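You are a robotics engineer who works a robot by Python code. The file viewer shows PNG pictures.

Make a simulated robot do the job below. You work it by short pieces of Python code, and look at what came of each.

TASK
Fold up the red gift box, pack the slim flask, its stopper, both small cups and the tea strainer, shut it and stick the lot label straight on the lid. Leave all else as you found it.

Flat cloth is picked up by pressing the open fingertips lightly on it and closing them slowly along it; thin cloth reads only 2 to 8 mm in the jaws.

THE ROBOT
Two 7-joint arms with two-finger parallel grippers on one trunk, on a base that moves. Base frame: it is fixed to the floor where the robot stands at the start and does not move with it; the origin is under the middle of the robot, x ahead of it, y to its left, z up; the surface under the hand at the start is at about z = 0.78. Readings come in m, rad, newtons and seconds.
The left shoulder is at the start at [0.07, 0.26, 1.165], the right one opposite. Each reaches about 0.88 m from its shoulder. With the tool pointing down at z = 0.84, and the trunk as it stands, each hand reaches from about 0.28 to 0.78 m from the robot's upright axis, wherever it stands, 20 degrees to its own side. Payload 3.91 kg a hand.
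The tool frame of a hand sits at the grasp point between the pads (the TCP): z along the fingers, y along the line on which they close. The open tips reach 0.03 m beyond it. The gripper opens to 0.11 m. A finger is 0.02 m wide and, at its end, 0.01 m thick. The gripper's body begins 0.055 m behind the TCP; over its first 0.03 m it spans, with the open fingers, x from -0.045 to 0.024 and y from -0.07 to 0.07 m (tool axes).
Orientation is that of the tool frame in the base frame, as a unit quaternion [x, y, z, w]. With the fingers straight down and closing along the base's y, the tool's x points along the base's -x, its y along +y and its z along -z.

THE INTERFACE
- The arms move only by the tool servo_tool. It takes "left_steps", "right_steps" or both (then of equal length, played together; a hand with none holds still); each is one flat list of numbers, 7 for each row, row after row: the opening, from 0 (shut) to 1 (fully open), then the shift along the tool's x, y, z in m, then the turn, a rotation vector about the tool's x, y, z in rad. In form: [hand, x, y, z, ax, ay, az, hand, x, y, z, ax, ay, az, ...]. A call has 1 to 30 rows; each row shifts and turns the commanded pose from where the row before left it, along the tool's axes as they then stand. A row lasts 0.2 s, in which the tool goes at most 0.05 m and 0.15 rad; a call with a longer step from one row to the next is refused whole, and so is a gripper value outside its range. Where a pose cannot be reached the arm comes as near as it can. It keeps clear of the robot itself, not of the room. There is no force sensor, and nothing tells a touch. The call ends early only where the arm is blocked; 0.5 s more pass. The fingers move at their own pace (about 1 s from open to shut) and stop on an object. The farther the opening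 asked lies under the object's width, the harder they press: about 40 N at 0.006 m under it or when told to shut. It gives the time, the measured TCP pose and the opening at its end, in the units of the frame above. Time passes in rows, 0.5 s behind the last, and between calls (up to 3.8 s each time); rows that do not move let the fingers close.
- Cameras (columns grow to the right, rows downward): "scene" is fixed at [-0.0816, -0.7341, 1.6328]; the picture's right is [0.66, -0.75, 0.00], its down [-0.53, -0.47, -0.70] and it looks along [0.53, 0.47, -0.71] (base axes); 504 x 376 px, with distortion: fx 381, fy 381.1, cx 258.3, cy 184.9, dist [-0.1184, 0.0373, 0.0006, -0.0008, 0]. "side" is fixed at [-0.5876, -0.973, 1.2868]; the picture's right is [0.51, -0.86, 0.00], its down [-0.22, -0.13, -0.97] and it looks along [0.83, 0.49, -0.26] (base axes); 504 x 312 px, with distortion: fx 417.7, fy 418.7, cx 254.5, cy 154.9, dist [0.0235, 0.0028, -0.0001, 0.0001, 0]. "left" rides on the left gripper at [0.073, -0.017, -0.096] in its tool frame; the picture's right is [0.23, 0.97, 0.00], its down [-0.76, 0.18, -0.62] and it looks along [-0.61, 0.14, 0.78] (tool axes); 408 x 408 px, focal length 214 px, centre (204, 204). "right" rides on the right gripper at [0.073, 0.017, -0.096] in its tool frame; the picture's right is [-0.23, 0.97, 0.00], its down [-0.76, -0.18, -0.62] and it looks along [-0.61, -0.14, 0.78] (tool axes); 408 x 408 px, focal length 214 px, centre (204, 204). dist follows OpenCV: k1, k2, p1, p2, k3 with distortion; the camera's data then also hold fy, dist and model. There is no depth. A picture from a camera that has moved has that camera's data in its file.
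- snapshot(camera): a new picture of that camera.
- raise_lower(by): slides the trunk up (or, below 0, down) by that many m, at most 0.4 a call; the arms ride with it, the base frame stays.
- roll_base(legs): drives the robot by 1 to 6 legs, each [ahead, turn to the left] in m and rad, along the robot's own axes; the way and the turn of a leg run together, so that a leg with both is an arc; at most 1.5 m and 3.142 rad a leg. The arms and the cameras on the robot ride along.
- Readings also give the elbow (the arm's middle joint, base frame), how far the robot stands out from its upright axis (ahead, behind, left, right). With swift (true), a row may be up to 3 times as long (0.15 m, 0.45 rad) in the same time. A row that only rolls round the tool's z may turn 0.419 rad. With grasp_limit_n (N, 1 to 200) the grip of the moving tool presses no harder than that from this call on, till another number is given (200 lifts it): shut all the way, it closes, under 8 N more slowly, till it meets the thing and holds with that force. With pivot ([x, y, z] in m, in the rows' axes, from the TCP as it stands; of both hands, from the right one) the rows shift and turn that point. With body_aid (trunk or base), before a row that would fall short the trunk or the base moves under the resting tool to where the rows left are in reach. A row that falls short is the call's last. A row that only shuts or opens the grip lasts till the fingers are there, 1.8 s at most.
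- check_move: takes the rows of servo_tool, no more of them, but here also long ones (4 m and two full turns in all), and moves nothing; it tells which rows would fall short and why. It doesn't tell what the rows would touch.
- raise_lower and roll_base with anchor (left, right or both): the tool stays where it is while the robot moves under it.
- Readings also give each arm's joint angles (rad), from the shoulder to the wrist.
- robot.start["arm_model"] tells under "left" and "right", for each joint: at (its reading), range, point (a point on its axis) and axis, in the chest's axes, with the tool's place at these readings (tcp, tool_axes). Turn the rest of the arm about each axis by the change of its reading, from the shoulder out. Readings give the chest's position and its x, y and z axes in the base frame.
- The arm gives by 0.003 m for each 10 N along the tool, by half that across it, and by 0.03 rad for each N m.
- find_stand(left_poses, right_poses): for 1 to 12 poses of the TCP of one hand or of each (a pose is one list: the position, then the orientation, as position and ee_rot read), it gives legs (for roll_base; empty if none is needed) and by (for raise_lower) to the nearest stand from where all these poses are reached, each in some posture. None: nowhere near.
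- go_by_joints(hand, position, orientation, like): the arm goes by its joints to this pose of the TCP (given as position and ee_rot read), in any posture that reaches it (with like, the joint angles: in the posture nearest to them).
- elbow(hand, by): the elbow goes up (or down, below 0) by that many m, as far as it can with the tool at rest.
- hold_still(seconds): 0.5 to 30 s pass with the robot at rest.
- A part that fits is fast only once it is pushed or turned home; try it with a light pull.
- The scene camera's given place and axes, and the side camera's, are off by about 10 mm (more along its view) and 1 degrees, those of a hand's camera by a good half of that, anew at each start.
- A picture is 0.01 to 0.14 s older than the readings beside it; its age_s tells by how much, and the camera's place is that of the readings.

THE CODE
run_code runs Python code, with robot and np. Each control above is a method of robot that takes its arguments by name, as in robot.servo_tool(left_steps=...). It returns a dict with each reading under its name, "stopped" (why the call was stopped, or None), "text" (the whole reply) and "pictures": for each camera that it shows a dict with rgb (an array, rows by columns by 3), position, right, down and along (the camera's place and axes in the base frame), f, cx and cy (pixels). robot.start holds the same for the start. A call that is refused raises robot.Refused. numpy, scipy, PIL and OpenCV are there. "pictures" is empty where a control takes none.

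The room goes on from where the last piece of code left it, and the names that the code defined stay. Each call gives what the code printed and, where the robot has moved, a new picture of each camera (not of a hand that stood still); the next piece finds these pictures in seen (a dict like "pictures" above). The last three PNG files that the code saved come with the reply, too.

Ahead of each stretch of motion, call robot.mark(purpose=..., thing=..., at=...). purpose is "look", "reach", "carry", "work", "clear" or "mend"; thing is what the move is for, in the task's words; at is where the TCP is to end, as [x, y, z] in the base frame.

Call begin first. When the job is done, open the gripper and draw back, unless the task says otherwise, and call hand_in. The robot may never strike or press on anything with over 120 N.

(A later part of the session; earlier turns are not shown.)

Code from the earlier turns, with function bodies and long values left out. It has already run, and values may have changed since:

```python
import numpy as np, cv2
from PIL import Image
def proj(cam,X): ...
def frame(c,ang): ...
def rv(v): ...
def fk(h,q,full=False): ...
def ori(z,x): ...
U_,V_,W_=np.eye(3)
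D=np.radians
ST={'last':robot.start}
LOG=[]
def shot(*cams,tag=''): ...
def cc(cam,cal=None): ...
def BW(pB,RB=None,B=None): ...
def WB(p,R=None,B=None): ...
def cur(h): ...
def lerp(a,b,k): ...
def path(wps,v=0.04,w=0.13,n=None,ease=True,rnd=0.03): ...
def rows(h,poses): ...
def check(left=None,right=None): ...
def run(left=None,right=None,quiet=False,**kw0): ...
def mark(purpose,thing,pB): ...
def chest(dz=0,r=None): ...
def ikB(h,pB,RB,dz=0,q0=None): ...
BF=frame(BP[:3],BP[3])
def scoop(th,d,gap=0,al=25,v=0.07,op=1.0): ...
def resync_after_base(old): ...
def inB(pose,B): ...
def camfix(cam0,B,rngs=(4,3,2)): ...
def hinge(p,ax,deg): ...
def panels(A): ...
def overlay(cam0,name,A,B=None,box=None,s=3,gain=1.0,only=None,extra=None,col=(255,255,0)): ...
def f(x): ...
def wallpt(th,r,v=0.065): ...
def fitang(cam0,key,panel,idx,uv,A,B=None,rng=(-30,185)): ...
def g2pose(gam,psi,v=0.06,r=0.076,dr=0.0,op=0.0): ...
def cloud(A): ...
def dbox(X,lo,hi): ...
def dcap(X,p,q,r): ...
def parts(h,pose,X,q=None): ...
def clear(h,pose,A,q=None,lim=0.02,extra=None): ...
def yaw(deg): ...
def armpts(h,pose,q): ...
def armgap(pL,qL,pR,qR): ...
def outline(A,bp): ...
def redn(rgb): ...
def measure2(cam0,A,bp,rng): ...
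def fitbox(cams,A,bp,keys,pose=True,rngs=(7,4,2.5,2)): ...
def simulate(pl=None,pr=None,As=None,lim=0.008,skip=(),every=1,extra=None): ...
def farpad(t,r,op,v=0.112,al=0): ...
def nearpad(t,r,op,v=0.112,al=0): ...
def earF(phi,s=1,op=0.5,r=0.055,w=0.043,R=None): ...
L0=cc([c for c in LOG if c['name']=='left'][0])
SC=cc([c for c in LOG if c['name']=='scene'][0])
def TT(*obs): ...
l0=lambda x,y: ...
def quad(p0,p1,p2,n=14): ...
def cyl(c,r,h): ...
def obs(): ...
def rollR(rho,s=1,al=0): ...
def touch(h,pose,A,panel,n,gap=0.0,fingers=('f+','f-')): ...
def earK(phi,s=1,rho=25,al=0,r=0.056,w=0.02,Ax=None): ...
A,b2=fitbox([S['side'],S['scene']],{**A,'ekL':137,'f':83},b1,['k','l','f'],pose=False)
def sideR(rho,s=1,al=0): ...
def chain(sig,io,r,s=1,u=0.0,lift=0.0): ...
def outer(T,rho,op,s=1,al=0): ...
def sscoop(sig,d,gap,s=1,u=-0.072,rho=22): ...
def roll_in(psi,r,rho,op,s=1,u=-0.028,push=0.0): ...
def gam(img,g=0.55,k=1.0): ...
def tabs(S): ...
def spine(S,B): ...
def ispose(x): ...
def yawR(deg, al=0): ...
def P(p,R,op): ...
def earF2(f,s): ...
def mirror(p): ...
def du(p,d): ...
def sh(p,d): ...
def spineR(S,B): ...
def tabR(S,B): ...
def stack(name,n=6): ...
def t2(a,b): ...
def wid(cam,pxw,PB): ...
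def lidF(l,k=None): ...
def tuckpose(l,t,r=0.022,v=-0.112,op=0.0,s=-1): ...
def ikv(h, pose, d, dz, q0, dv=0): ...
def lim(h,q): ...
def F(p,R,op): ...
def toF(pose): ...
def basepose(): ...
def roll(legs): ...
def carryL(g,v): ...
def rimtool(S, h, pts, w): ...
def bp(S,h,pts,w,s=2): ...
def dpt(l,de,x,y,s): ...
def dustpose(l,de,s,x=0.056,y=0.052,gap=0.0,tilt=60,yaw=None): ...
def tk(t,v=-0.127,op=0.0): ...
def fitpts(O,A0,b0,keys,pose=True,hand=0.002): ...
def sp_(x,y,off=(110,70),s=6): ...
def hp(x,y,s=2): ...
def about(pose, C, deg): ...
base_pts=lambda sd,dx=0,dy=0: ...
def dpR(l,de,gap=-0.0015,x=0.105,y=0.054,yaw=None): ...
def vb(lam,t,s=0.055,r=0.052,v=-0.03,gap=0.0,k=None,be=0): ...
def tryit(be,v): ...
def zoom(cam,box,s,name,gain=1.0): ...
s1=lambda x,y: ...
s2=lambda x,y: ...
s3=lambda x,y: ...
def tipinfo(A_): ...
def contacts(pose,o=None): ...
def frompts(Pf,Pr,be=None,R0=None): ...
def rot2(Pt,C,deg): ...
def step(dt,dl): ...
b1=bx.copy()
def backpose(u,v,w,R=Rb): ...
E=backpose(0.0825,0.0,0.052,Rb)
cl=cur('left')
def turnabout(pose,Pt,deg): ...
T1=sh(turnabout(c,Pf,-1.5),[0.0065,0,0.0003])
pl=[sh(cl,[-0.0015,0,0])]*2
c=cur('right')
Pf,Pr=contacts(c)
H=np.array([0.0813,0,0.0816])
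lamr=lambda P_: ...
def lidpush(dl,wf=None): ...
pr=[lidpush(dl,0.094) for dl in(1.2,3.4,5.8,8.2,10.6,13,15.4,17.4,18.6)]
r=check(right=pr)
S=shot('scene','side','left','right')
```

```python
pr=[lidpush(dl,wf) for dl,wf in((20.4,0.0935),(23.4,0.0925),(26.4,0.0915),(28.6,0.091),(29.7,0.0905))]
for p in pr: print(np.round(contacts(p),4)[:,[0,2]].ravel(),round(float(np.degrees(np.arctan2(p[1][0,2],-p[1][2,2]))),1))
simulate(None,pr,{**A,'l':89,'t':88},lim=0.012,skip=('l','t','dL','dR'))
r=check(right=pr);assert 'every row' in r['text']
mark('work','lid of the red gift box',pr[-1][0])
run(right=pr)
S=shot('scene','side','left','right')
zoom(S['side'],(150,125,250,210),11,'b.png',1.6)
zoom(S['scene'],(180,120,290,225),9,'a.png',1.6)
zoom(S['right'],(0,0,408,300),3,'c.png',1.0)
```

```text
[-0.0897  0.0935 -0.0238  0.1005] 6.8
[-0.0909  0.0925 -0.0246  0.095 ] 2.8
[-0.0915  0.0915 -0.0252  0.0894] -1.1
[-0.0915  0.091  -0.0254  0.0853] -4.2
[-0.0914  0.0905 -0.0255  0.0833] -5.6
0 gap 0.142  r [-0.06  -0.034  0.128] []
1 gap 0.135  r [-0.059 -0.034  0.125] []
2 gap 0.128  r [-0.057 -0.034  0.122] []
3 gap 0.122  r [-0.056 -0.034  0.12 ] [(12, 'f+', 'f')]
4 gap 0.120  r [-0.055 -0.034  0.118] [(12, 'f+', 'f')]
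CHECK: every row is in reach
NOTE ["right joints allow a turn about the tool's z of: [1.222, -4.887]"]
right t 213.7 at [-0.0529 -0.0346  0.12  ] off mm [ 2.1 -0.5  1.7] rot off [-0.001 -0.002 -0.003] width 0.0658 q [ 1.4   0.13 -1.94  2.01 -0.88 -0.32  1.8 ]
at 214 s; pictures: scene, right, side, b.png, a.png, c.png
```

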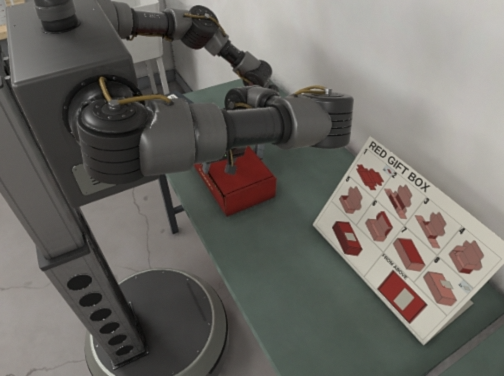

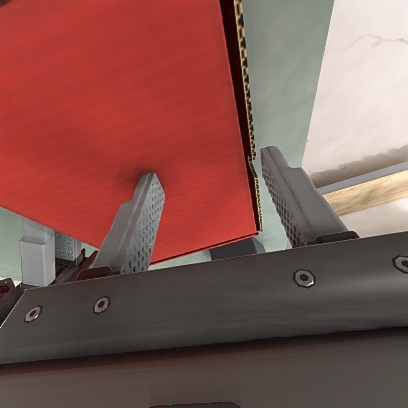

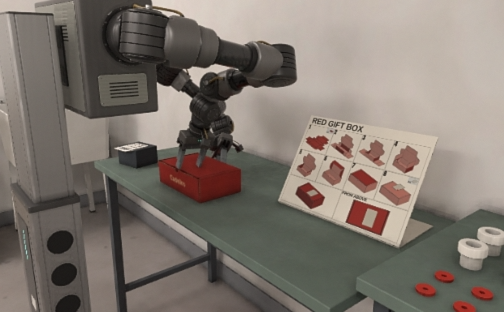

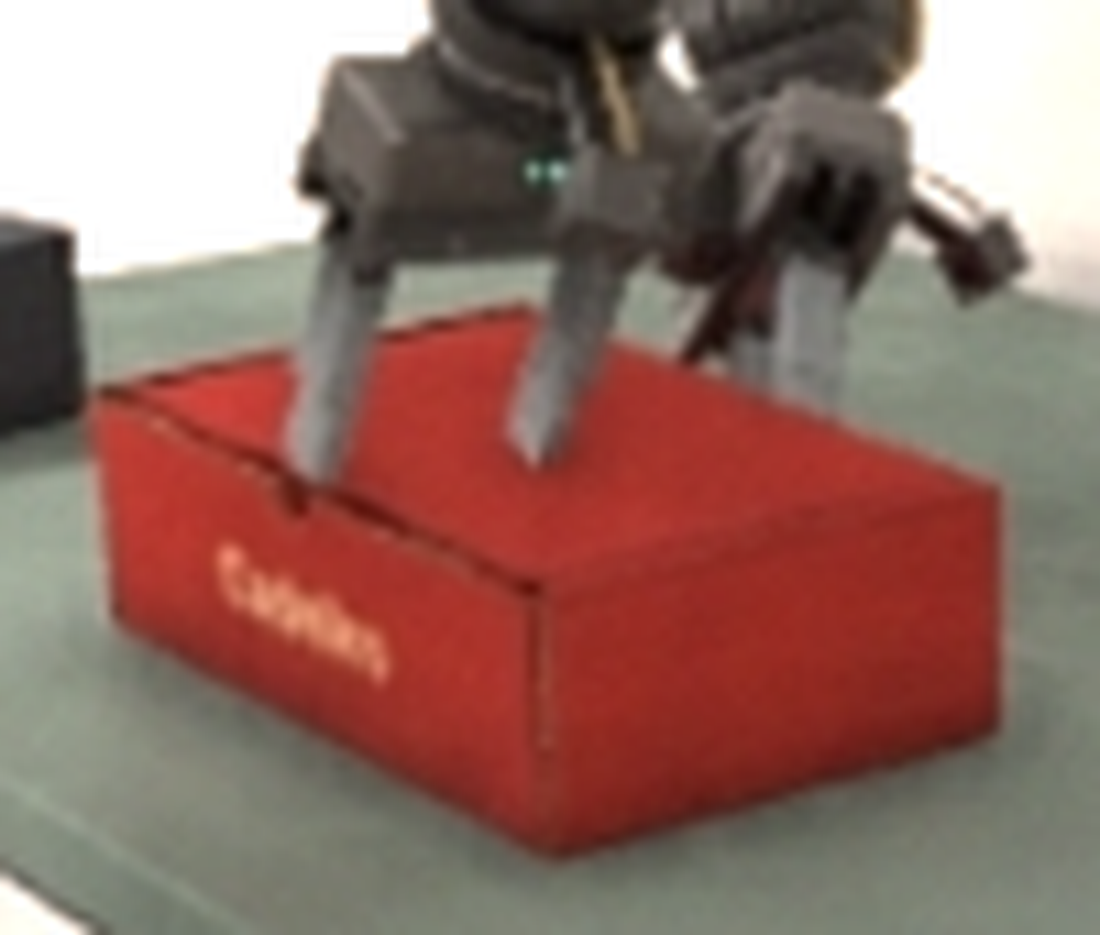

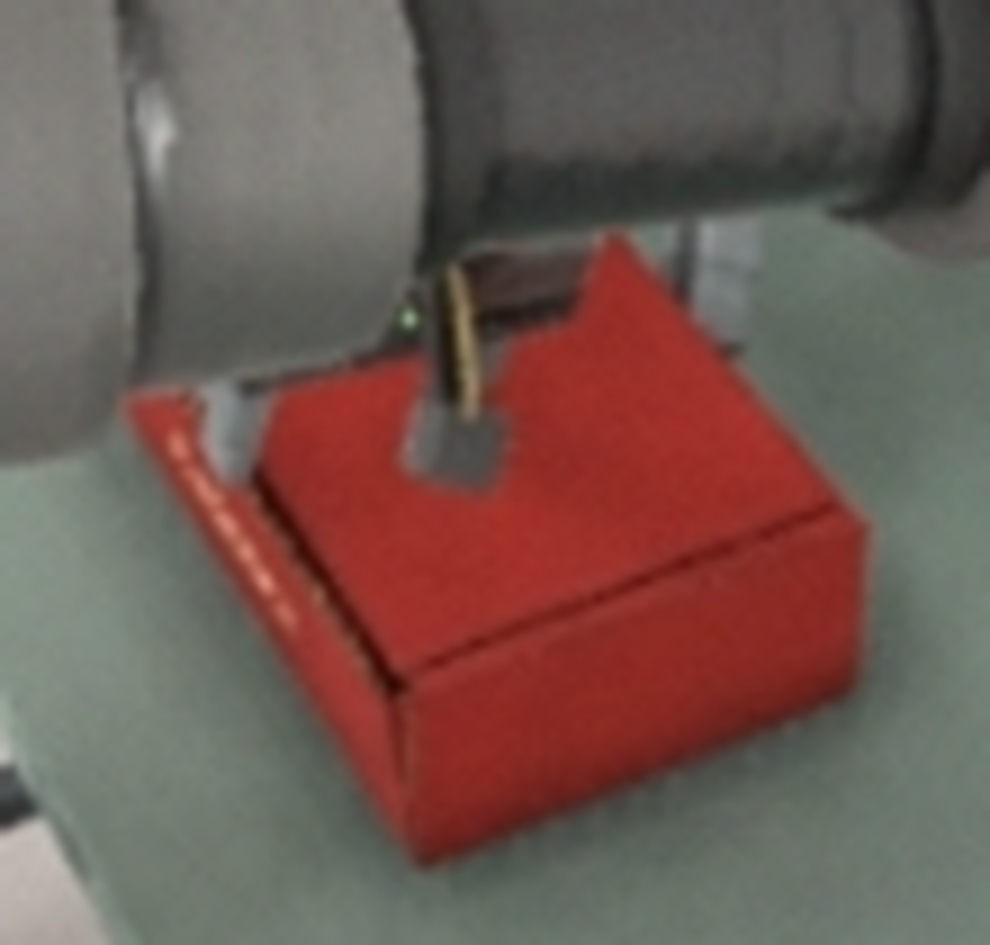

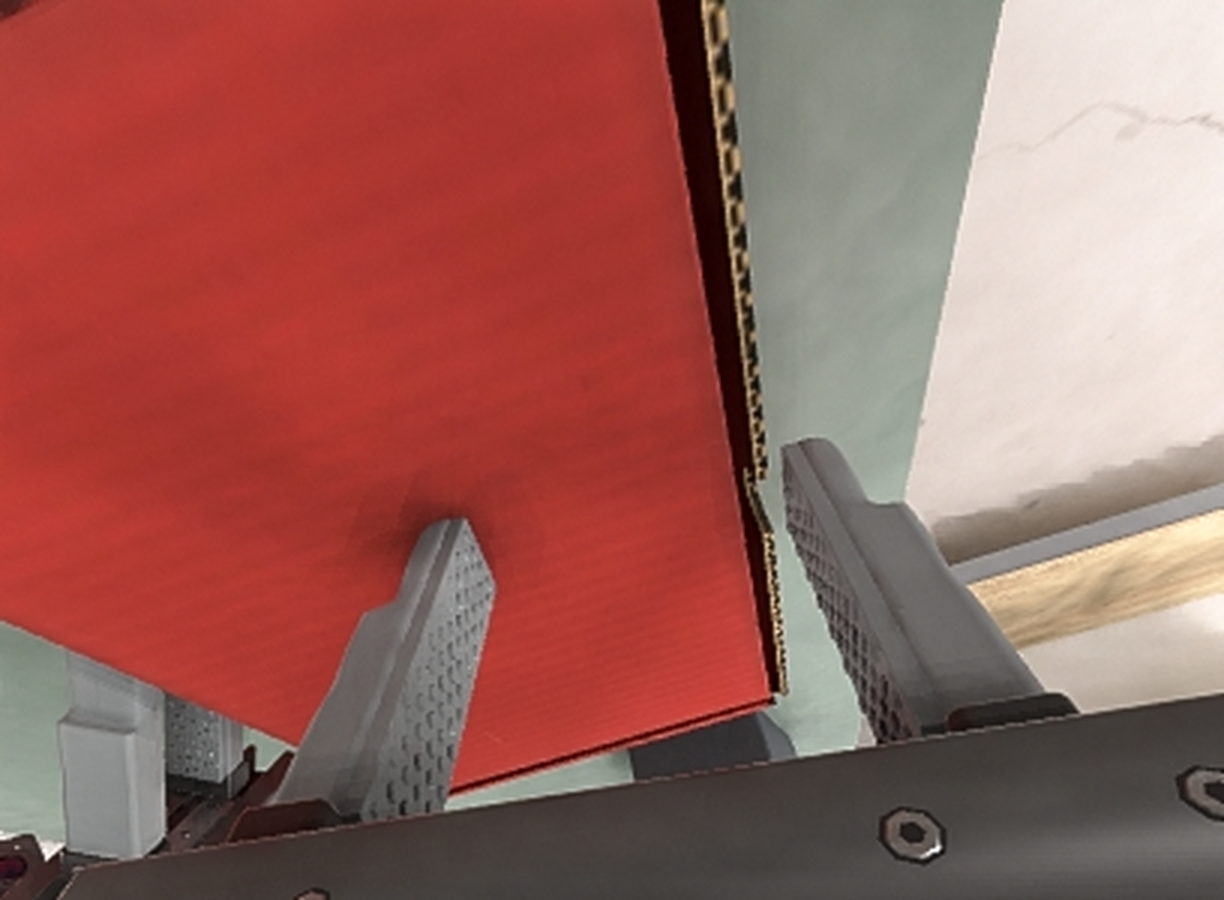

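```python
print(len(LOG))
def vis(cam,pts):
    c=cc(cam);X=np.array([BW(p,B=BF) for p in pts]);d=(X-c['position'])@c['along']
    if (d<0.02).any(): return None
    uv=proj(c,X);h,w=cam['rgb'].shape[:2]
    if (uv<0).any() or (uv[:,0]>w).any() or (uv[:,1]>h).any(): return None
    return np.linalg.norm(X.mean(0)-c['position']),uv
lab=[(-0.154,0.415,0.073),(-0.138,0.341,0.073),(-0.0405,0.441,0.073),(-0.025,0.367,0.073)]
c0,c1,c2=np.array([0.101,-0.293,0]),np.array([0.251,-0.282,0.261]),np.array([0.131,-0.708,0])
cp=lambda x,y:c0+x*(c2-c0)+y*(c1-c0)
fa=[cp(0.45,0.02),cp(0.85,0.02),cp(0.85,0.3),cp(0.45,0.3)]
for i,cam in enumerate(LOG):
    if cam['name'] in('left','right'):
        a=vis(cam,lab);b=vis(cam,fa)
        if a: print(i,cam['name'],cam.get('tag'),'label %.2f'%a[0],np.round(a[1].mean(0)))
        if b: print(i,cam['name'],cam.get('tag'),'card %.2f'%b[0],np.round(b[1].mean(0)))
```

```text
292
2 left start label 0.37 [138. 146.]
5 right rolled card 0.63 [ 50. 175.]
6 left flat card 0.80 [231. 368.]
21 left  card 0.76 [225. 374.]
25 left  card 0.76 [235. 373.]
29 left  card 0.81 [276. 374.]
33 left  card 0.84 [271. 337.]
37 left  card 0.81 [253. 334.]
53 left  card 0.81 [244. 328.]
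57 left  card 0.76 [209. 338.]
58 right  label 0.82 [241. 339.]
61 left  card 0.75 [196. 348.]
62 right  label 0.82 [240. 338.]
65 right  label 0.82 [240. 338.]
101 left  card 0.93 [226. 311.]
104 left  card 0.80 [245. 357.]
145 right  label 0.70 [271. 269.]
192 right  label 0.49 [281. 336.]
200 right  label 0.57 [256. 359.]
205 right  label 0.78 [117. 385.]
213 left  card 1.05 [376. 381.]
217 right  label 0.81 [ 66. 402.]
222 left  card 0.89 [209. 151.]
223 right  label 0.52 [ 56. 330.]
226 left  card 0.89 [209. 151.]
227 right  label 0.51 [ 53. 395.]
230 left  card 0.89 [209. 152.]
234 left  card 0.89 [209. 152.]
235 right  label 0.66 [268. 106.]
238 left  card 0.79 [ 73. 114.]
239 right  label 0.66 [267. 107.]
243 right  label 0.65 [295.  49.]
247 right  label 0.74 [273. 123.]
251 right  label 0.66 [301. 113.]
255 right  label 0.65 [284. 144.]
259 right  label 0.65 [284. 144.]
263 right  label 0.57 [241. 237.]
267 right  label 0.57 [242. 236.]
271 right  label 0.55 [263. 256.]
275 right  label 0.55 [267. 260.]
279 right  label 0.55 [267. 262.]
283 right  label 0.55 [268. 263.]
287 right  label 0.54 [260. 268.]
291 right  label 0.54 [257. 272.]
at 214 s; pictures: none, as the robot has not moved
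```

```python
import cv2
def rect(cam,o,ex,ey,W,Hh):
    xs,ys=np.meshgrid((np.arange(W)+.5)/W,1-(np.arange(Hh)+.5)/Hh)
    X=o+xs.reshape(-1,1)*ex+ys.reshape(-1,1)*ey;X=X@BF[1].T+BF[0];uv=proj(cc(cam),X).astype(np.float32)-0.5
    return cv2.remap(cam['rgb'],uv[:,0].reshape(Hh,W),uv[:,1].reshape(Hh,W),cv2.INTER_CUBIC)
scs=[c for c in LOG if c['name']=='scene'][-12:]
avg=dict(scs[-1]);avg['rgb']=np.median(np.stack([c['rgb'].astype(float) for c in scs]),0).astype(np.uint8)
Image.fromarray(rect(avg,c0,c2-c0,c1-c0,1248,903)).save('a.png')
zoom(LOG[2],(70,80,210,220),7,'b.png')
sds=[c for c in LOG if c['name']=='side'][-6:]
av2=dict(sds[-1]);av2['rgb']=np.mean(np.stack([c['rgb'].astype(float) for c in sds]),0).astype(np.uint8)
zoom(av2,(105,130,170,175),16,'c.png',1.2)
```

```text
at 214 s; pictures: a.png, b.png, c.png
```

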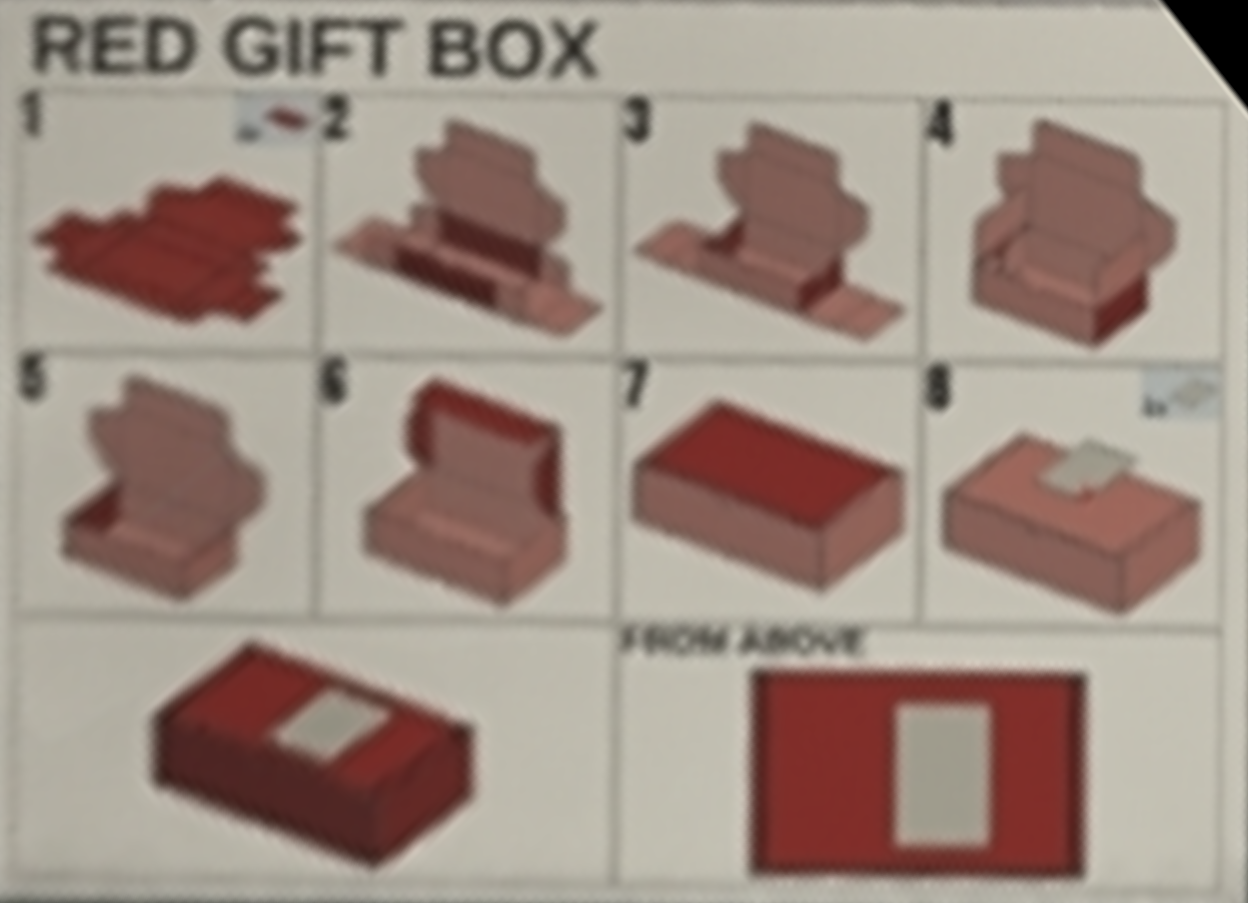

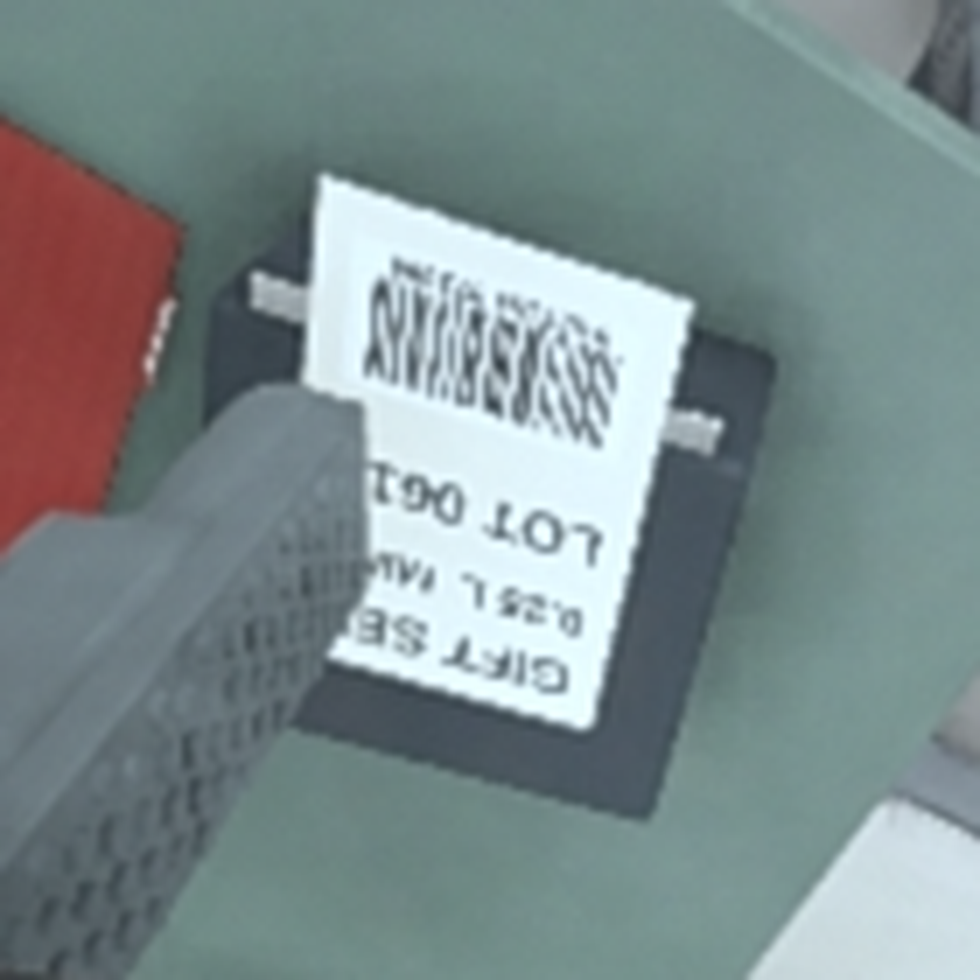

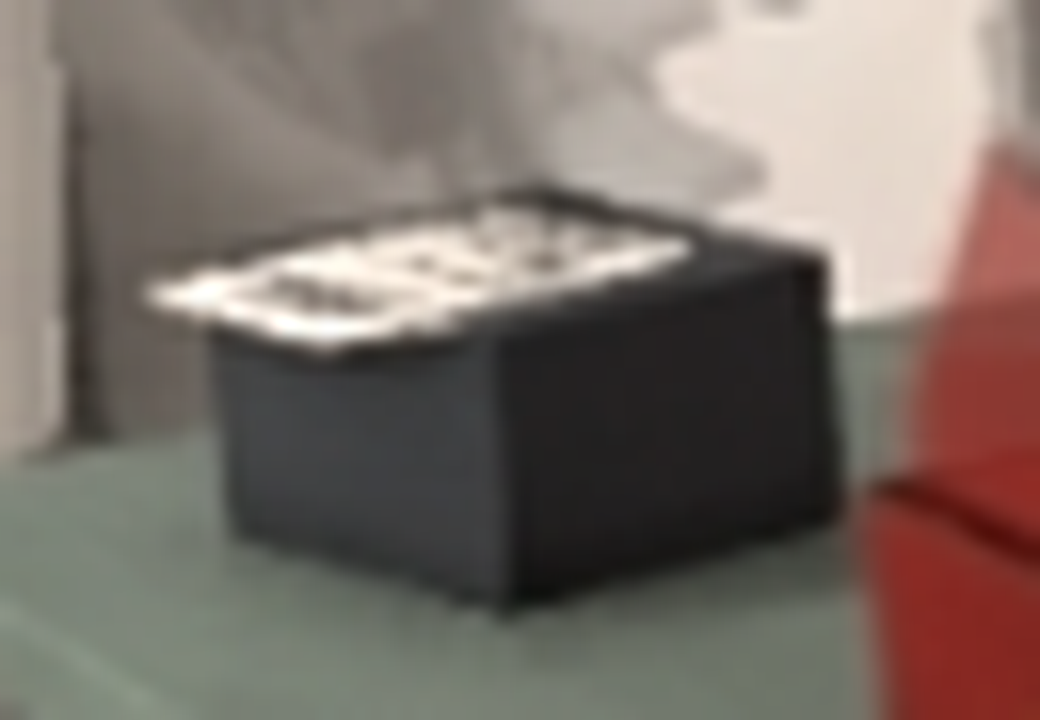

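```python
sd,sc,rt=S['side'],S['scene'],S['right']
A.update(l=90,t=88,dL=88,dR=88)
O=[(sd,'base',1,s1(115,615)),(sd,'base',0,s1(552,857)),(sd,'base',3,s1(999,735)),(sd,'k',1,s1(998,487)),(sd,'f',5,s1(95,395)),(sd,'f',1,s1(528,594)),(sd,'k',2,s1(528,302)),
 (sc,'base',0,s2(422,868)),(sc,'base',3,s2(858,690)),(sc,'k',(1,2),s2(740,375)),(sc,'l',0,s2(838,502)),(sc,'l',1,s2(403,676)),
 (rt,'l',(1,2),hp(662,20,3)),(rt,'l',2,hp(768,690,3)),(rt,'f',(1,2),hp(714,20,3)),(rt,'f',5,hp(784,692,3)),(rt,'l',(0,3),hp(100,672,3)),(rt,'l',(2,3),hp(500,775,3))]
Ax,bx=fitpts(O,A,b1,['k','l','f']);Bx=frame(bx[:3],bx[3]);print(np.round(WB(bx[:3]),4))
overlay(rt,'c.png',Ax,B=Bx,s=3,box=(0,0,408,300),only=('l','sL','f'))
overlay(sd,'b.png',Ax,B=Bx,s=11,box=(150,125,250,210),only=('l','sL','sR','f','k'),gain=1.5)
print(chest(),ST['last']['text'][-900:])
```

```text
fit at [-0.0208 -0.011 ] turn 0.21 {'k': 91.1, 'l': 89.3, 'f': 87.0} res [[0.7, 0.9], [0.4, -0.0], [-0.2, -0.4], [-1.2, -0.5], [0.4, 0.2], [0.0, -0.0], [0.2, 0.8], [0.0, 0.2], [-0.5, 0.2], [0.4], [0.4, 0.0], [-0.5, 0.2], [-0.4], [0.2, 0.3], [0.0], [0.3, 1.3], [1.0], [-0.8]]
   right hand is off its reading by mm [ 1.6  2.1 -2.2]
[-0.0027 -0.001   0.    ]
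(array([ 0.1228, -0.0207,  1.2894]), array([[ 9.418e-01,  3.361e-01,  3.000e-04],
       [-3.361e-01,  9.418e-01,  2.000e-04],
       [-2.000e-04, -2.000e-04,  1.000e+00]])) time_s: 213.7
left_position: [0.6163, -0.115, 0.8444]
left_ee_rot: [0.844, -0.258, -0.303, 0.36]
left_width: 0.0275
left_joint angles: [1.295, 0.251, -2.168, 1.025, -0.483, 1.016, -0.707]
left_elbow: [0.6359, 0.1493, 1.1707]
right_position: [0.4512, -0.1075, 0.9]
right_ee_rot: [-0.541, 0.819, 0.146, 0.122]
right_width: 0.0658
right_joint angles: [1.403, 0.131, -1.937, 2.014, -0.883, -0.316, 1.799]
right_elbow: [0.4458, -0.4321, 1.2114]
right joints allow a turn about the tool's z of: [1.222, -4.887]
trunk travel left (down, up): [-0.794, 0.146]
robot x, y, heading: [0.1216, -0.0147, -0.344]
stands out: [0.658, 0.284, 0.414, 0.355]
chest position: [0.1228, -0.0207, 1.2894]
chest axes: [[0.9418, -0.3361, -0.0002], [0.3361, 0.9418, -0.0002], [0.0003, 0.0002, 1.0]]
at 214 s; pictures: c.png, b.png
```

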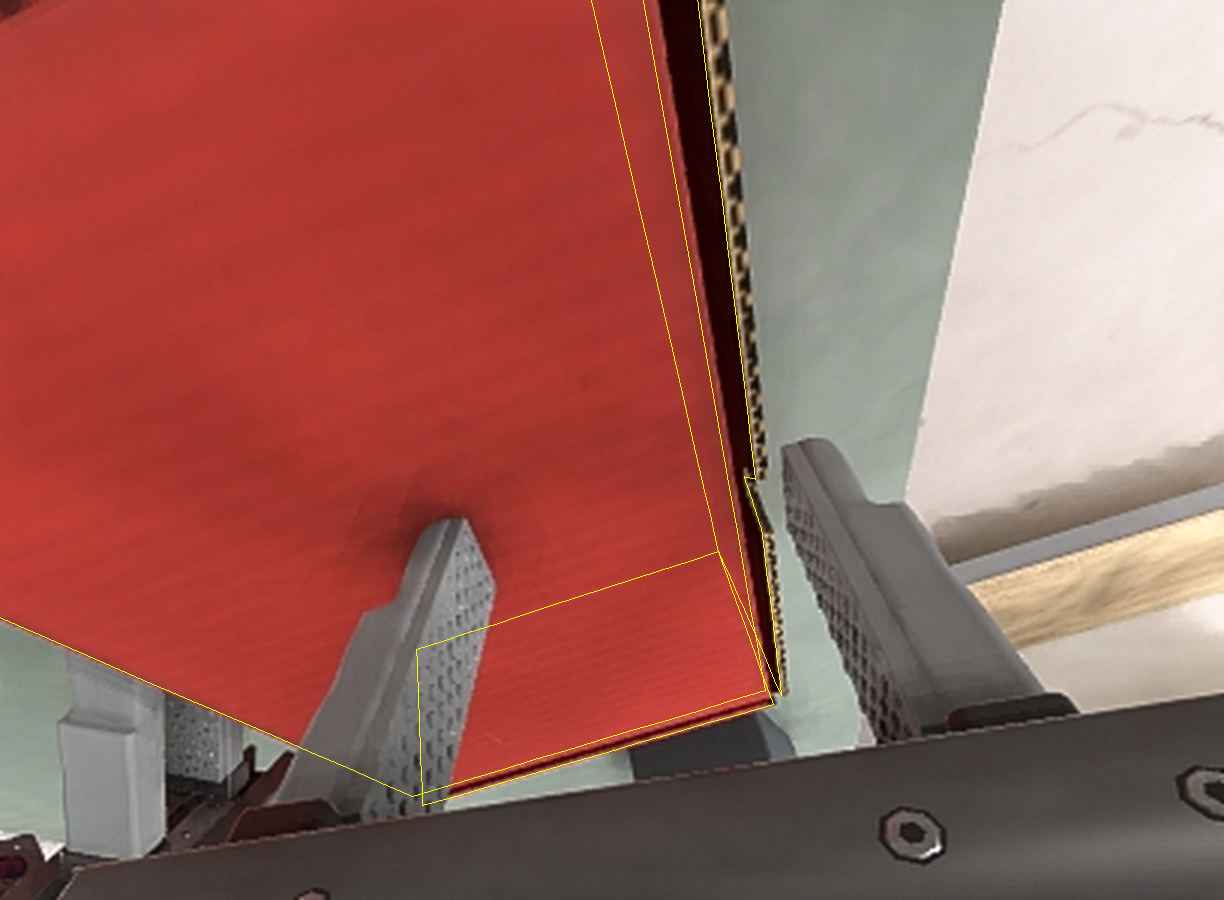

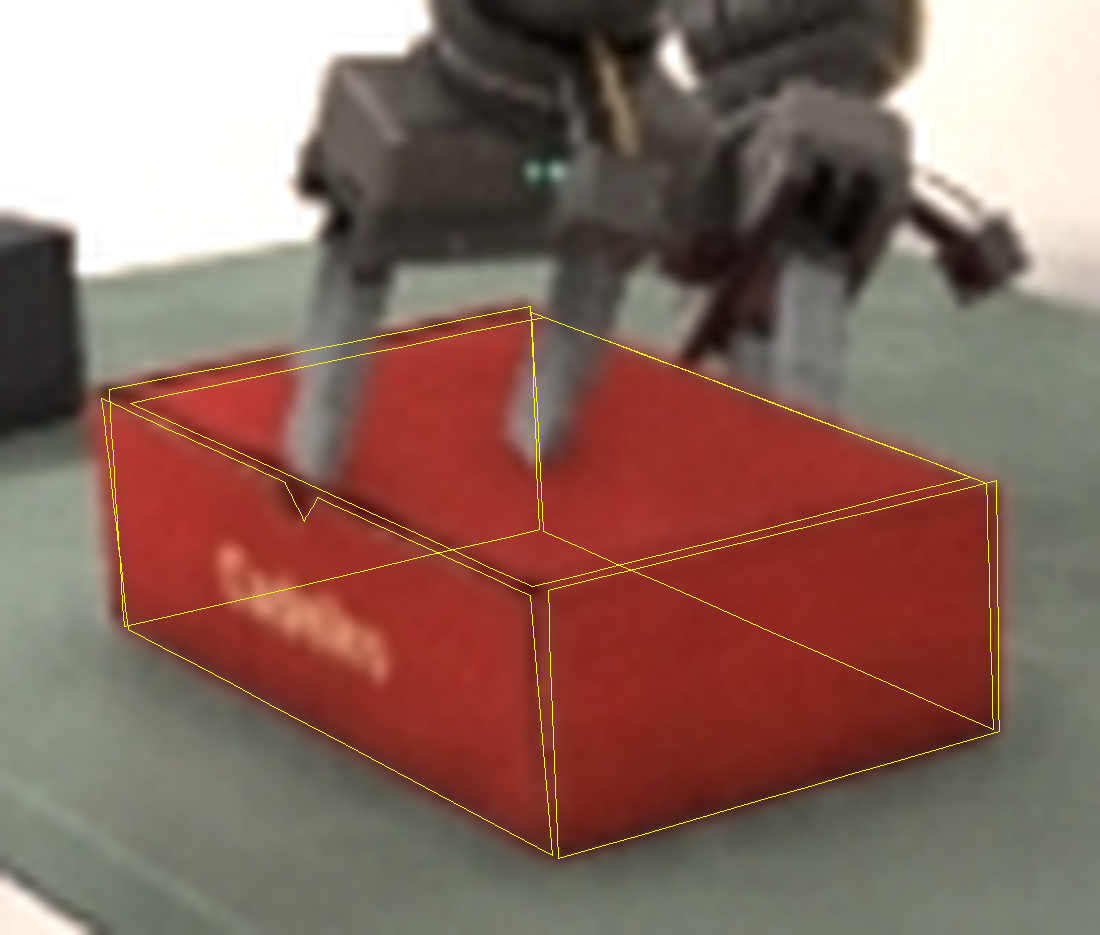

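```python
B0=Bx;b1=bx.copy();A.update({k:float(v) for k,v in Ax.items()})
def hR(yaw,pitch,roll=0): return rv(D(yaw)*W_)@rv(D(pitch)*V_)@rv(D(roll)*U_)@ori(U_,V_)
FLm=np.array([-0.146,0.378,0.073]);ld=np.array([np.cos(D(13)),np.sin(D(13)),0])
def labposes(hy=0,dep=0.022):
    Rg=hR(13-hy,0);g=F(FLm+dep*ld-0.03*Rg[:,2],Rg,0.2)
    pre=(g[0]-0.04*g[1][:,2],g[1],0.2)
    pull=sh(g,WB(BW([0,0,0],B=BF)+BF[1]@(-0.02*ld+[0,0,0.05]))-WB(BW([0,0,0],B=BF)))
    Rp=rv(D(10)*V_)@hR(-hy,0);pl_=(np.array([-0.0575+dep,-0.02,0.099])-0.03*Rp[:,2],Rp,0)
    out=sh(pl_,[-0.05,0,0.005])
    return pre,g,pull,pl_,out
hd=WB(np.array([np.cos(-0.344),np.sin(-0.344),0])+B0[0])
rng=np.array(robot.start['arm_model']['left']['range']);print(np.round(rng,2).tolist())
c=cur('left')
for hy in(0,20):
  for d in(0,0.1,0.15,0.2,0.25):
    ps=[sh(p,d*hd) for p in labposes(hy)]
    mid=(np.array([0.09,0.2,0.18]),lerp(c,ps[0],0.3)[1],0.25)
    seq=path([c,mid,sh(ps[0],[0,0,0.1])]+ps,v=0.04,w=0.14,rnd=0)
    q=np.array(ST['last']['left_joint angles']);em=0;mg=9
    for p in seq:
        q,e,_=ikB('left',p[0],p[1],0,q);em=max(em,e);mg=min(mg,np.minimum(q-rng[:,0],rng[:,1]-q).min())
    print('hy',hy,'d',d,len(seq),'err %.3f margin %.2f'%(em,mg),np.round(q,2));r=robot.check_move(left_steps=rows('left',[seq[i] for i in np.linspace(0,len(seq)-1,30).round().astype(int)])[0]);print('   ',r['text'][:300])
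```

```text
[[-1.15, 2.97], [-0.4, 2.57], [-2.57, 2.57], [0.03, 2.51], [-1.47, 1.47], [-2.01, 2.01], [-3.0, 3.0]]
hy 0 d 0 35 err 0.000 margin 0.02 [-0.46  0.05 -1.16  1.95  1.12  0.13 -1.86]
    every row is in reach
hy 0 d 0.1 35 err 0.000 margin 0.02 [-0.15  0.06 -1.2   1.87  1.23 -0.13 -1.79]
    left hand would fall short: row 28 (row 28: the arm would meet the other arm; short by 0.025 m and 0.017 rad; another posture of the arm reaches the last pose; with body_aid the robot looks for a place from which the rows are in reach)
hy 0 d 0.15 35 err 0.000 margin 0.02 [ 0.01  0.07 -1.24  1.79  1.29 -0.25 -1.72]
    left hand would fall short: row 28, 29, 30 (row 28: the arm would meet the other arm; short by 0.041 m and 0.035 rad; the last pose is in reach with the trunk moved by 0.1 m; with body_aid the robot looks for a place from which the rows are in reach)
hy 0 d 0.2 35 err 0.000 margin 0.02 [ 0.19  0.08 -1.31  1.68  1.34 -0.39 -1.6 ]
    left hand would fall short: row 28, 29, 30 (row 28: the arm would meet the other arm; short by 0.035 m and 0.017 rad; the last pose is in reach with the trunk moved by 0.1 m; with body_aid the robot looks for a place from which the rows are in reach)
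hy 0 d 0.25 35 err 0.000 margin 0.02 [ 0.37  0.1  -1.42  1.55  1.36 -0.54 -1.43]
    left hand would fall short: row 28, 29, 30 (row 28: the arm would meet the other arm; short by 0.045 m and 0.035 rad; the last pose is in reach with the trunk moved by 0.1 m; with body_aid the robot looks for a place from which the rows are in reach)
hy 20 d 0 34 err 0.000 margin 0.02 [-0.36  0.34 -1.21  2.09  0.89 -0.04 -1.71]
    every row is in reach
hy 20 d 0.1 34 err 0.000 margin 0.02 [ 0.04  0.38 -1.41  2.    1.08 -0.28 -1.52]
    every row is in reach
hy 20 d 0.15 34 err 0.000 margin 0.02 [ 0.28  0.39 -1.58  1.91  1.19 -0.41 -1.36]
    every row is in reach
hy 20 d 0.2 34 err 0.000 margin 0.02 [ 0.49  0.38 -1.72  1.81  1.22 -0.52 -1.17]
    every row is in reach
hy 20 d 0.25 34 err 0.000 margin 0.07 [ 0.65  0.37 -1.81  1.69  1.16 -0.6  -0.96]
    every row is in reach
at 214 s; pictures: scene, side
```

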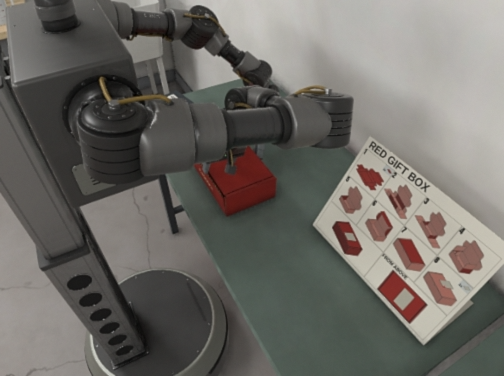

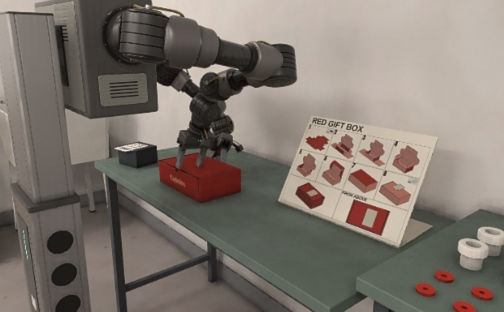

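```python
def joints(h,q):
    c_,Rc=chest();return WB(fk(h,q,True)[2]@Rc.T+c_)
for hy in(0,12,20):
    ps=list(labposes(hy))
    mid=(np.array([0.09,0.2,0.18]),lerp(c,ps[0],0.3)[1],0.25)
    seq=path([c,mid,sh(ps[0],[0,0,0.1])]+ps,v=0.04,w=0.14,rnd=0)
    q=np.array(ST['last']['left_joint angles']);print('hy',hy)
    for i,p in enumerate(seq):
        q,e,_=ikB('left',p[0],p[1],0,q);J=joints('left',q)
        if i%3==0 or i==len(seq)-1: print(i,np.round(p[0],2),np.round(q,2),'elbow',np.round(J[3],2),'wrist',np.round(J[5],2))
Image.fromarray(SC['rgb']).resize((1008,752),Image.LANCZOS).save('a.png')
Image.fromarray(L0['rgb']).resize((816,816),Image.LANCZOS).save('b.png')
```

```text
hy 0
0 [0.11 0.03 0.08] [ 1.31  0.35 -2.12  1.15 -0.47  0.93 -0.69] elbow [0.03 0.3  0.4 ] wrist [0.19 0.16 0.18]
3 [0.1  0.13 0.14] [ 1.34  0.85 -1.99  1.64 -0.35  0.57 -0.58] elbow [-0.05  0.46  0.44] wrist [0.12 0.29 0.24]
6 [0.07 0.22 0.18] [ 1.28  1.23 -1.95  1.95 -0.12  0.31 -0.55] elbow [-0.17  0.55  0.45] wrist [0.01 0.37 0.27]
9 [0.   0.26 0.18] [ 0.99  1.43 -2.06  2.18  0.43  0.04 -0.73] elbow [-0.25  0.57  0.45] wrist [-0.12  0.39  0.25]
12 [-0.06  0.3   0.18] [ 0.57  1.36 -2.2   2.27  1.23  0.02 -1.01] elbow [-0.27  0.57  0.41] wrist [-0.23  0.38  0.22]
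15 [-0.13  0.35  0.17] [-0.56  1.15 -1.15  2.25  1.45  0.16 -1.12] elbow [-0.4   0.54  0.35] wrist [-0.32  0.36  0.19]
18 [-0.17  0.38  0.13] [-0.8   0.84 -0.77  2.04  1.42  0.25 -1.  ] elbow [-0.49  0.47  0.31] wrist [-0.36  0.34  0.13]
21 [-0.14  0.39  0.09] [-0.68  0.79 -0.75  1.87  1.34  0.21 -0.91] elbow [-0.47  0.46  0.28] wrist [-0.32  0.34  0.09]
24 [-0.13  0.3   0.12] [-0.66  0.71 -0.84  2.11  1.27  0.2  -1.25] elbow [-0.48  0.43  0.26] wrist [-0.32  0.27  0.13]
27 [-0.11  0.18  0.11] [-0.54  0.48 -0.97  2.14  1.16  0.13 -1.56] elbow [-0.48  0.35  0.2 ] wrist [-0.3   0.16  0.13]
30 [-0.08  0.07  0.11] [-0.43  0.22 -1.06  2.05  1.11  0.07 -1.76] elbow [-0.46  0.26  0.16] wrist [-0.27  0.06  0.13]
33 [-0.1  -0.02  0.11] [-0.42  0.05 -1.14  1.94  1.1   0.09 -1.86] elbow [-0.46  0.19  0.16] wrist [-0.28 -0.02  0.14]
34 [-0.12 -0.02  0.11] [-0.46  0.05 -1.16  1.95  1.12  0.13 -1.86] elbow [-0.47  0.2   0.16] wrist [-0.3  -0.02  0.14]
hy 12
0 [0.11 0.03 0.08] [ 1.31  0.35 -2.13  1.14 -0.48  0.94 -0.69] elbow [0.03 0.3  0.4 ] wrist [0.19 0.16 0.18]
3 [0.1  0.13 0.14] [ 1.35  0.83 -1.99  1.61 -0.36  0.63 -0.6 ] elbow [-0.05  0.46  0.44] wrist [0.12 0.29 0.24]
6 [0.07 0.22 0.18] [ 1.28  1.22 -1.95  1.91 -0.14  0.41 -0.57] elbow [-0.16  0.54  0.45] wrist [0.02 0.38 0.27]
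9 [-0.01  0.27  0.18] [ 1.01  1.46 -2.07  2.13  0.4   0.18 -0.71] elbow [-0.26  0.57  0.46] wrist [-0.12  0.41  0.25]
12 [-0.08  0.32  0.18] [ 0.61  1.41 -2.25  2.19  1.2   0.17 -0.89] elbow [-0.28  0.57  0.43] wrist [-0.24  0.41  0.21]
15 [-0.15  0.38  0.17] [-0.71  1.21 -1.03  2.13  1.45  0.3  -0.92] elbow [-0.4   0.55  0.38] wrist [-0.34  0.4   0.18]
18 [-0.17  0.39  0.09] [-0.75  0.9  -0.8   1.78  1.36  0.38 -0.74] elbow [-0.47  0.49  0.31] wrist [-0.36  0.39  0.09]
21 [-0.15  0.38  0.12] [-0.75  0.97 -0.8   1.94  1.34  0.31 -0.84] elbow [-0.46  0.5   0.33] wrist [-0.34  0.38  0.12]
24 [-0.13  0.27  0.12] [-0.61  0.82 -0.93  2.11  1.16  0.22 -1.22] elbow [-0.46  0.46  0.27] wrist [-0.31  0.28  0.13]
27 [-0.1   0.15  0.11] [-0.47  0.59 -1.03  2.15  1.03  0.09 -1.51] elbow [-0.45  0.39  0.21] wrist [-0.29  0.17  0.13]
30 [-0.07  0.03  0.11] [-0.35  0.32 -1.11  2.07  0.96 -0.04 -1.7 ] elbow [-0.43  0.3   0.16] wrist [-0.26  0.07  0.13]
33 [-0.11 -0.01  0.11] [-0.42  0.23 -1.19  2.05  0.98  0.02 -1.79] elbow [-0.46  0.26  0.16] wrist [-0.3   0.03  0.14]
hy 20
0 [0.11 0.03 0.08] [ 1.31  0.34 -2.13  1.14 -0.48  0.94 -0.7 ] elbow [0.03 0.3  0.4 ] wrist [0.19 0.16 0.18]
3 [0.1  0.13 0.14] [ 1.35  0.81 -2.    1.58 -0.37  0.67 -0.62] elbow [-0.04  0.45  0.44] wrist [0.13 0.29 0.24]
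6 [0.07 0.22 0.18] [ 1.3   1.19 -1.95  1.86 -0.18  0.48 -0.59] elbow [-0.16  0.54  0.45] wrist [0.04 0.38 0.27]
9 [-0.01  0.28  0.18] [ 1.04  1.46 -2.06  2.09  0.34  0.29 -0.7 ] elbow [-0.26  0.57  0.46] wrist [-0.11  0.42  0.24]
12 [-0.08  0.33  0.18] [ 0.66  1.46 -2.27  2.13  1.13  0.28 -0.81] elbow [-0.29  0.57  0.44] wrist [-0.24  0.44  0.21]
15 [-0.16  0.39  0.17] [-0.75  1.26 -1.    2.04  1.45  0.38 -0.78] elbow [-0.4   0.55  0.4 ] wrist [-0.34  0.43  0.18]
18 [-0.17  0.4   0.08] [-0.71  0.96 -0.84  1.66  1.35  0.47 -0.61] elbow [-0.45  0.5   0.32] wrist [-0.36  0.43  0.08]
21 [-0.15  0.38  0.12] [-0.72  1.05 -0.87  1.9   1.32  0.38 -0.78] elbow [-0.43  0.52  0.34] wrist [-0.34  0.4   0.12]
24 [-0.12  0.27  0.12] [-0.57  0.92 -0.98  2.09  1.11  0.26 -1.14] elbow [-0.43  0.49  0.29] wrist [-0.31  0.3   0.13]
27 [-0.1   0.15  0.11] [-0.42  0.7  -1.07  2.16  0.95  0.09 -1.41] elbow [-0.43  0.43  0.22] wrist [-0.28  0.2   0.13]
30 [-0.07  0.04  0.11] [-0.3   0.44 -1.14  2.1   0.87 -0.08 -1.59] elbow [-0.41  0.34  0.17] wrist [-0.25  0.1   0.13]
33 [-0.11 -0.01  0.11] [-0.36  0.34 -1.21  2.09  0.89 -0.04 -1.71] elbow [-0.44  0.3   0.16] wrist [-0.29  0.06  0.14]
at 214 s; pictures: a.png, b.png
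```

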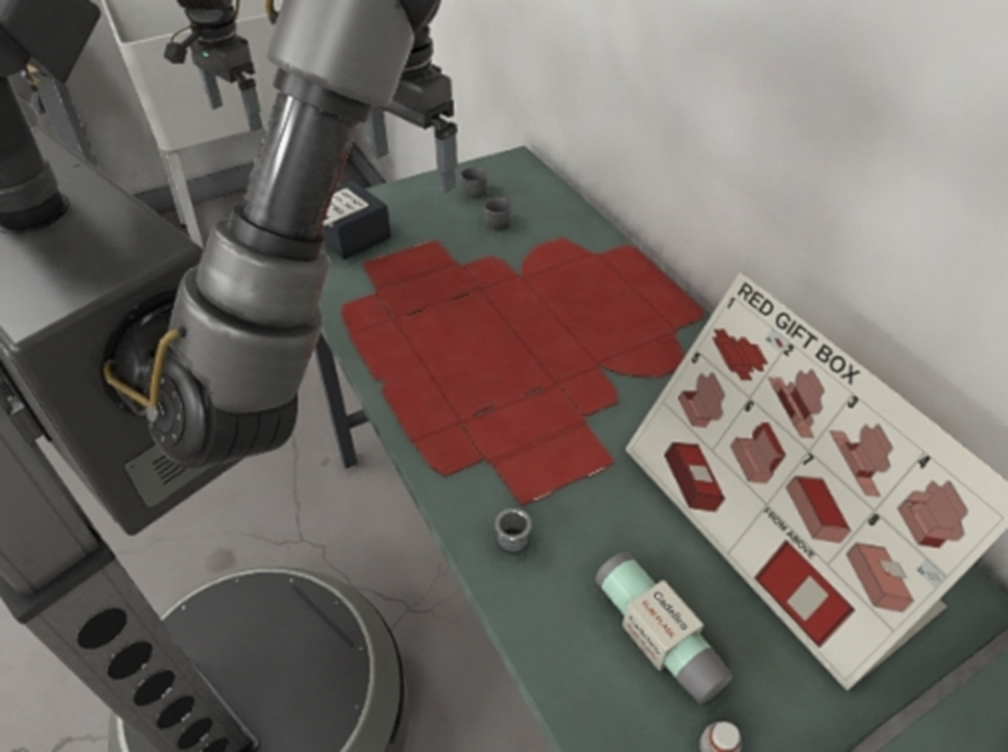

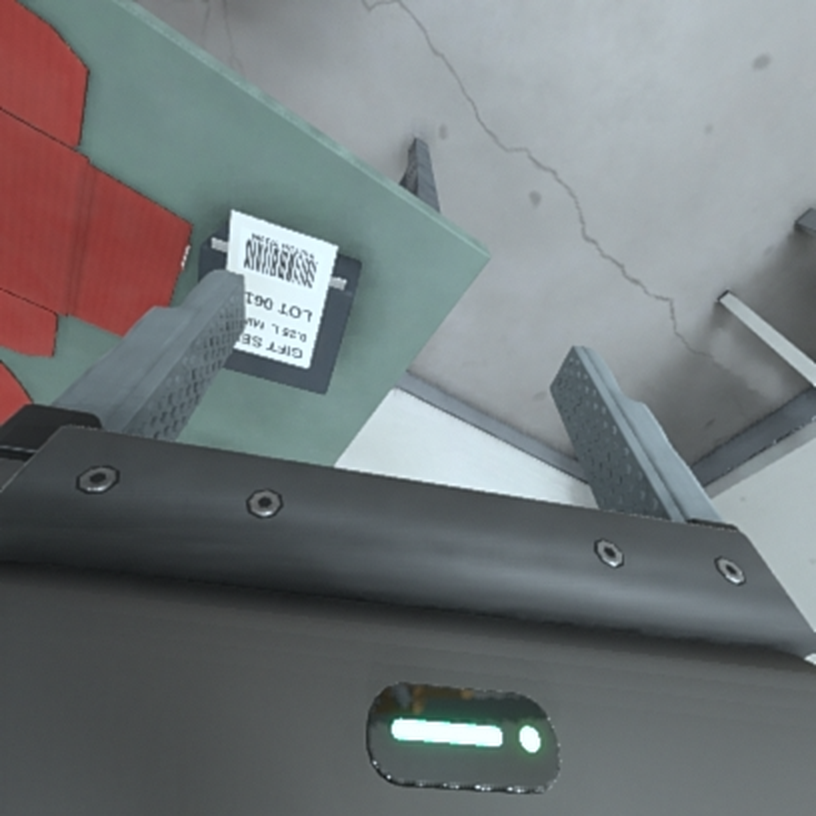

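```python
c=cur('right');Rd=ori(-W_,U_)
HOV=(np.array([0.018,-0.02,0.205]),Rd,0.36)
w1=sh(c,[0,0,0.028])
w2=(np.array([-0.025,-0.028,0.185]),lerp(c,HOV,0.5)[1],0.45)
pr=path([c,w1,w2,HOV],v=0.025,w=0.145,rnd=0.012)
simulate(None,pr,A,lim=0.012,extra=obs());r=check(right=pr)
prs=[(np.array([u,-0.02,0.113]),Rd,0.36) for u in(0.045,-0.045)]
check(right=pr+path([HOV]+prs))
```

```text
0 gap 0.123  r [-0.053 -0.032  0.13 ] []
1 gap 0.126  r [-0.051 -0.032  0.148] []
2 gap 0.121  r [-0.046 -0.031  0.155] []
3 gap 0.117  r [-0.042 -0.031  0.162] []
4 gap 0.115  r [-0.037 -0.03   0.168] []
5 gap 0.115  r [-0.032 -0.029  0.175] []
6 gap 0.116  r [-0.028 -0.028  0.181] []
7 gap 0.117  r [-0.022 -0.027  0.186] []
8 gap 0.117  r [-0.015 -0.026  0.19 ] []
9 gap 0.118  r [-0.007 -0.025  0.193] []
10 gap 0.120  r [-0.    -0.023  0.197] []
11 gap 0.120  r [ 0.007 -0.022  0.2  ] []
12 gap 0.118  r [ 0.014 -0.021  0.203] []
13 gap 0.117  r [ 0.018 -0.02   0.205] []
CHECK: every row is in reach
CHECK: every row is in reach
at 214 s; pictures: scene, side
```

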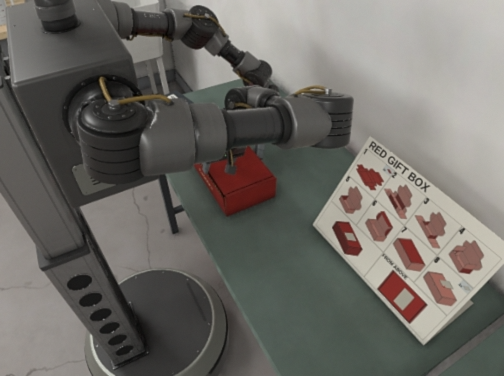

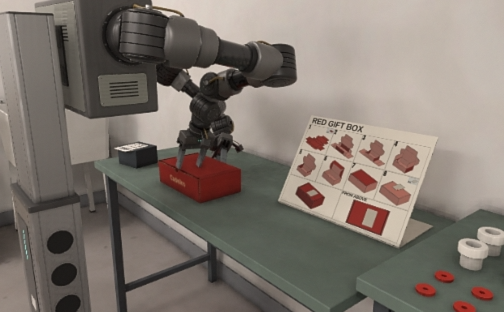

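```python
mark('clear','lid of the red gift box',HOV[0])
run(right=pr)
S=shot('scene','side','left','right')
zoom(S['side'],(150,125,250,210),11,'b.png',1.6)
zoom(S['scene'],(180,120,290,225),9,'a.png',1.6)
overlay(S['right'],'c.png',A,s=3,box=(0,0,408,300),only=('l','sL','sR','f'))
```

```text
NOTE ["right joints allow a turn about the tool's z of: [2.618, -3.316]"]
right t 217.4 at [ 0.0207 -0.0204  0.2035] off mm [ 2.7 -0.4 -1.5] rot off [-0.     0.002  0.   ] width 0.0392 q [ 1.84 -0.18 -2.03  1.8  -1.02  0.16  0.37]
at 217 s; pictures: scene, right, side, b.png, a.png, c.png
```

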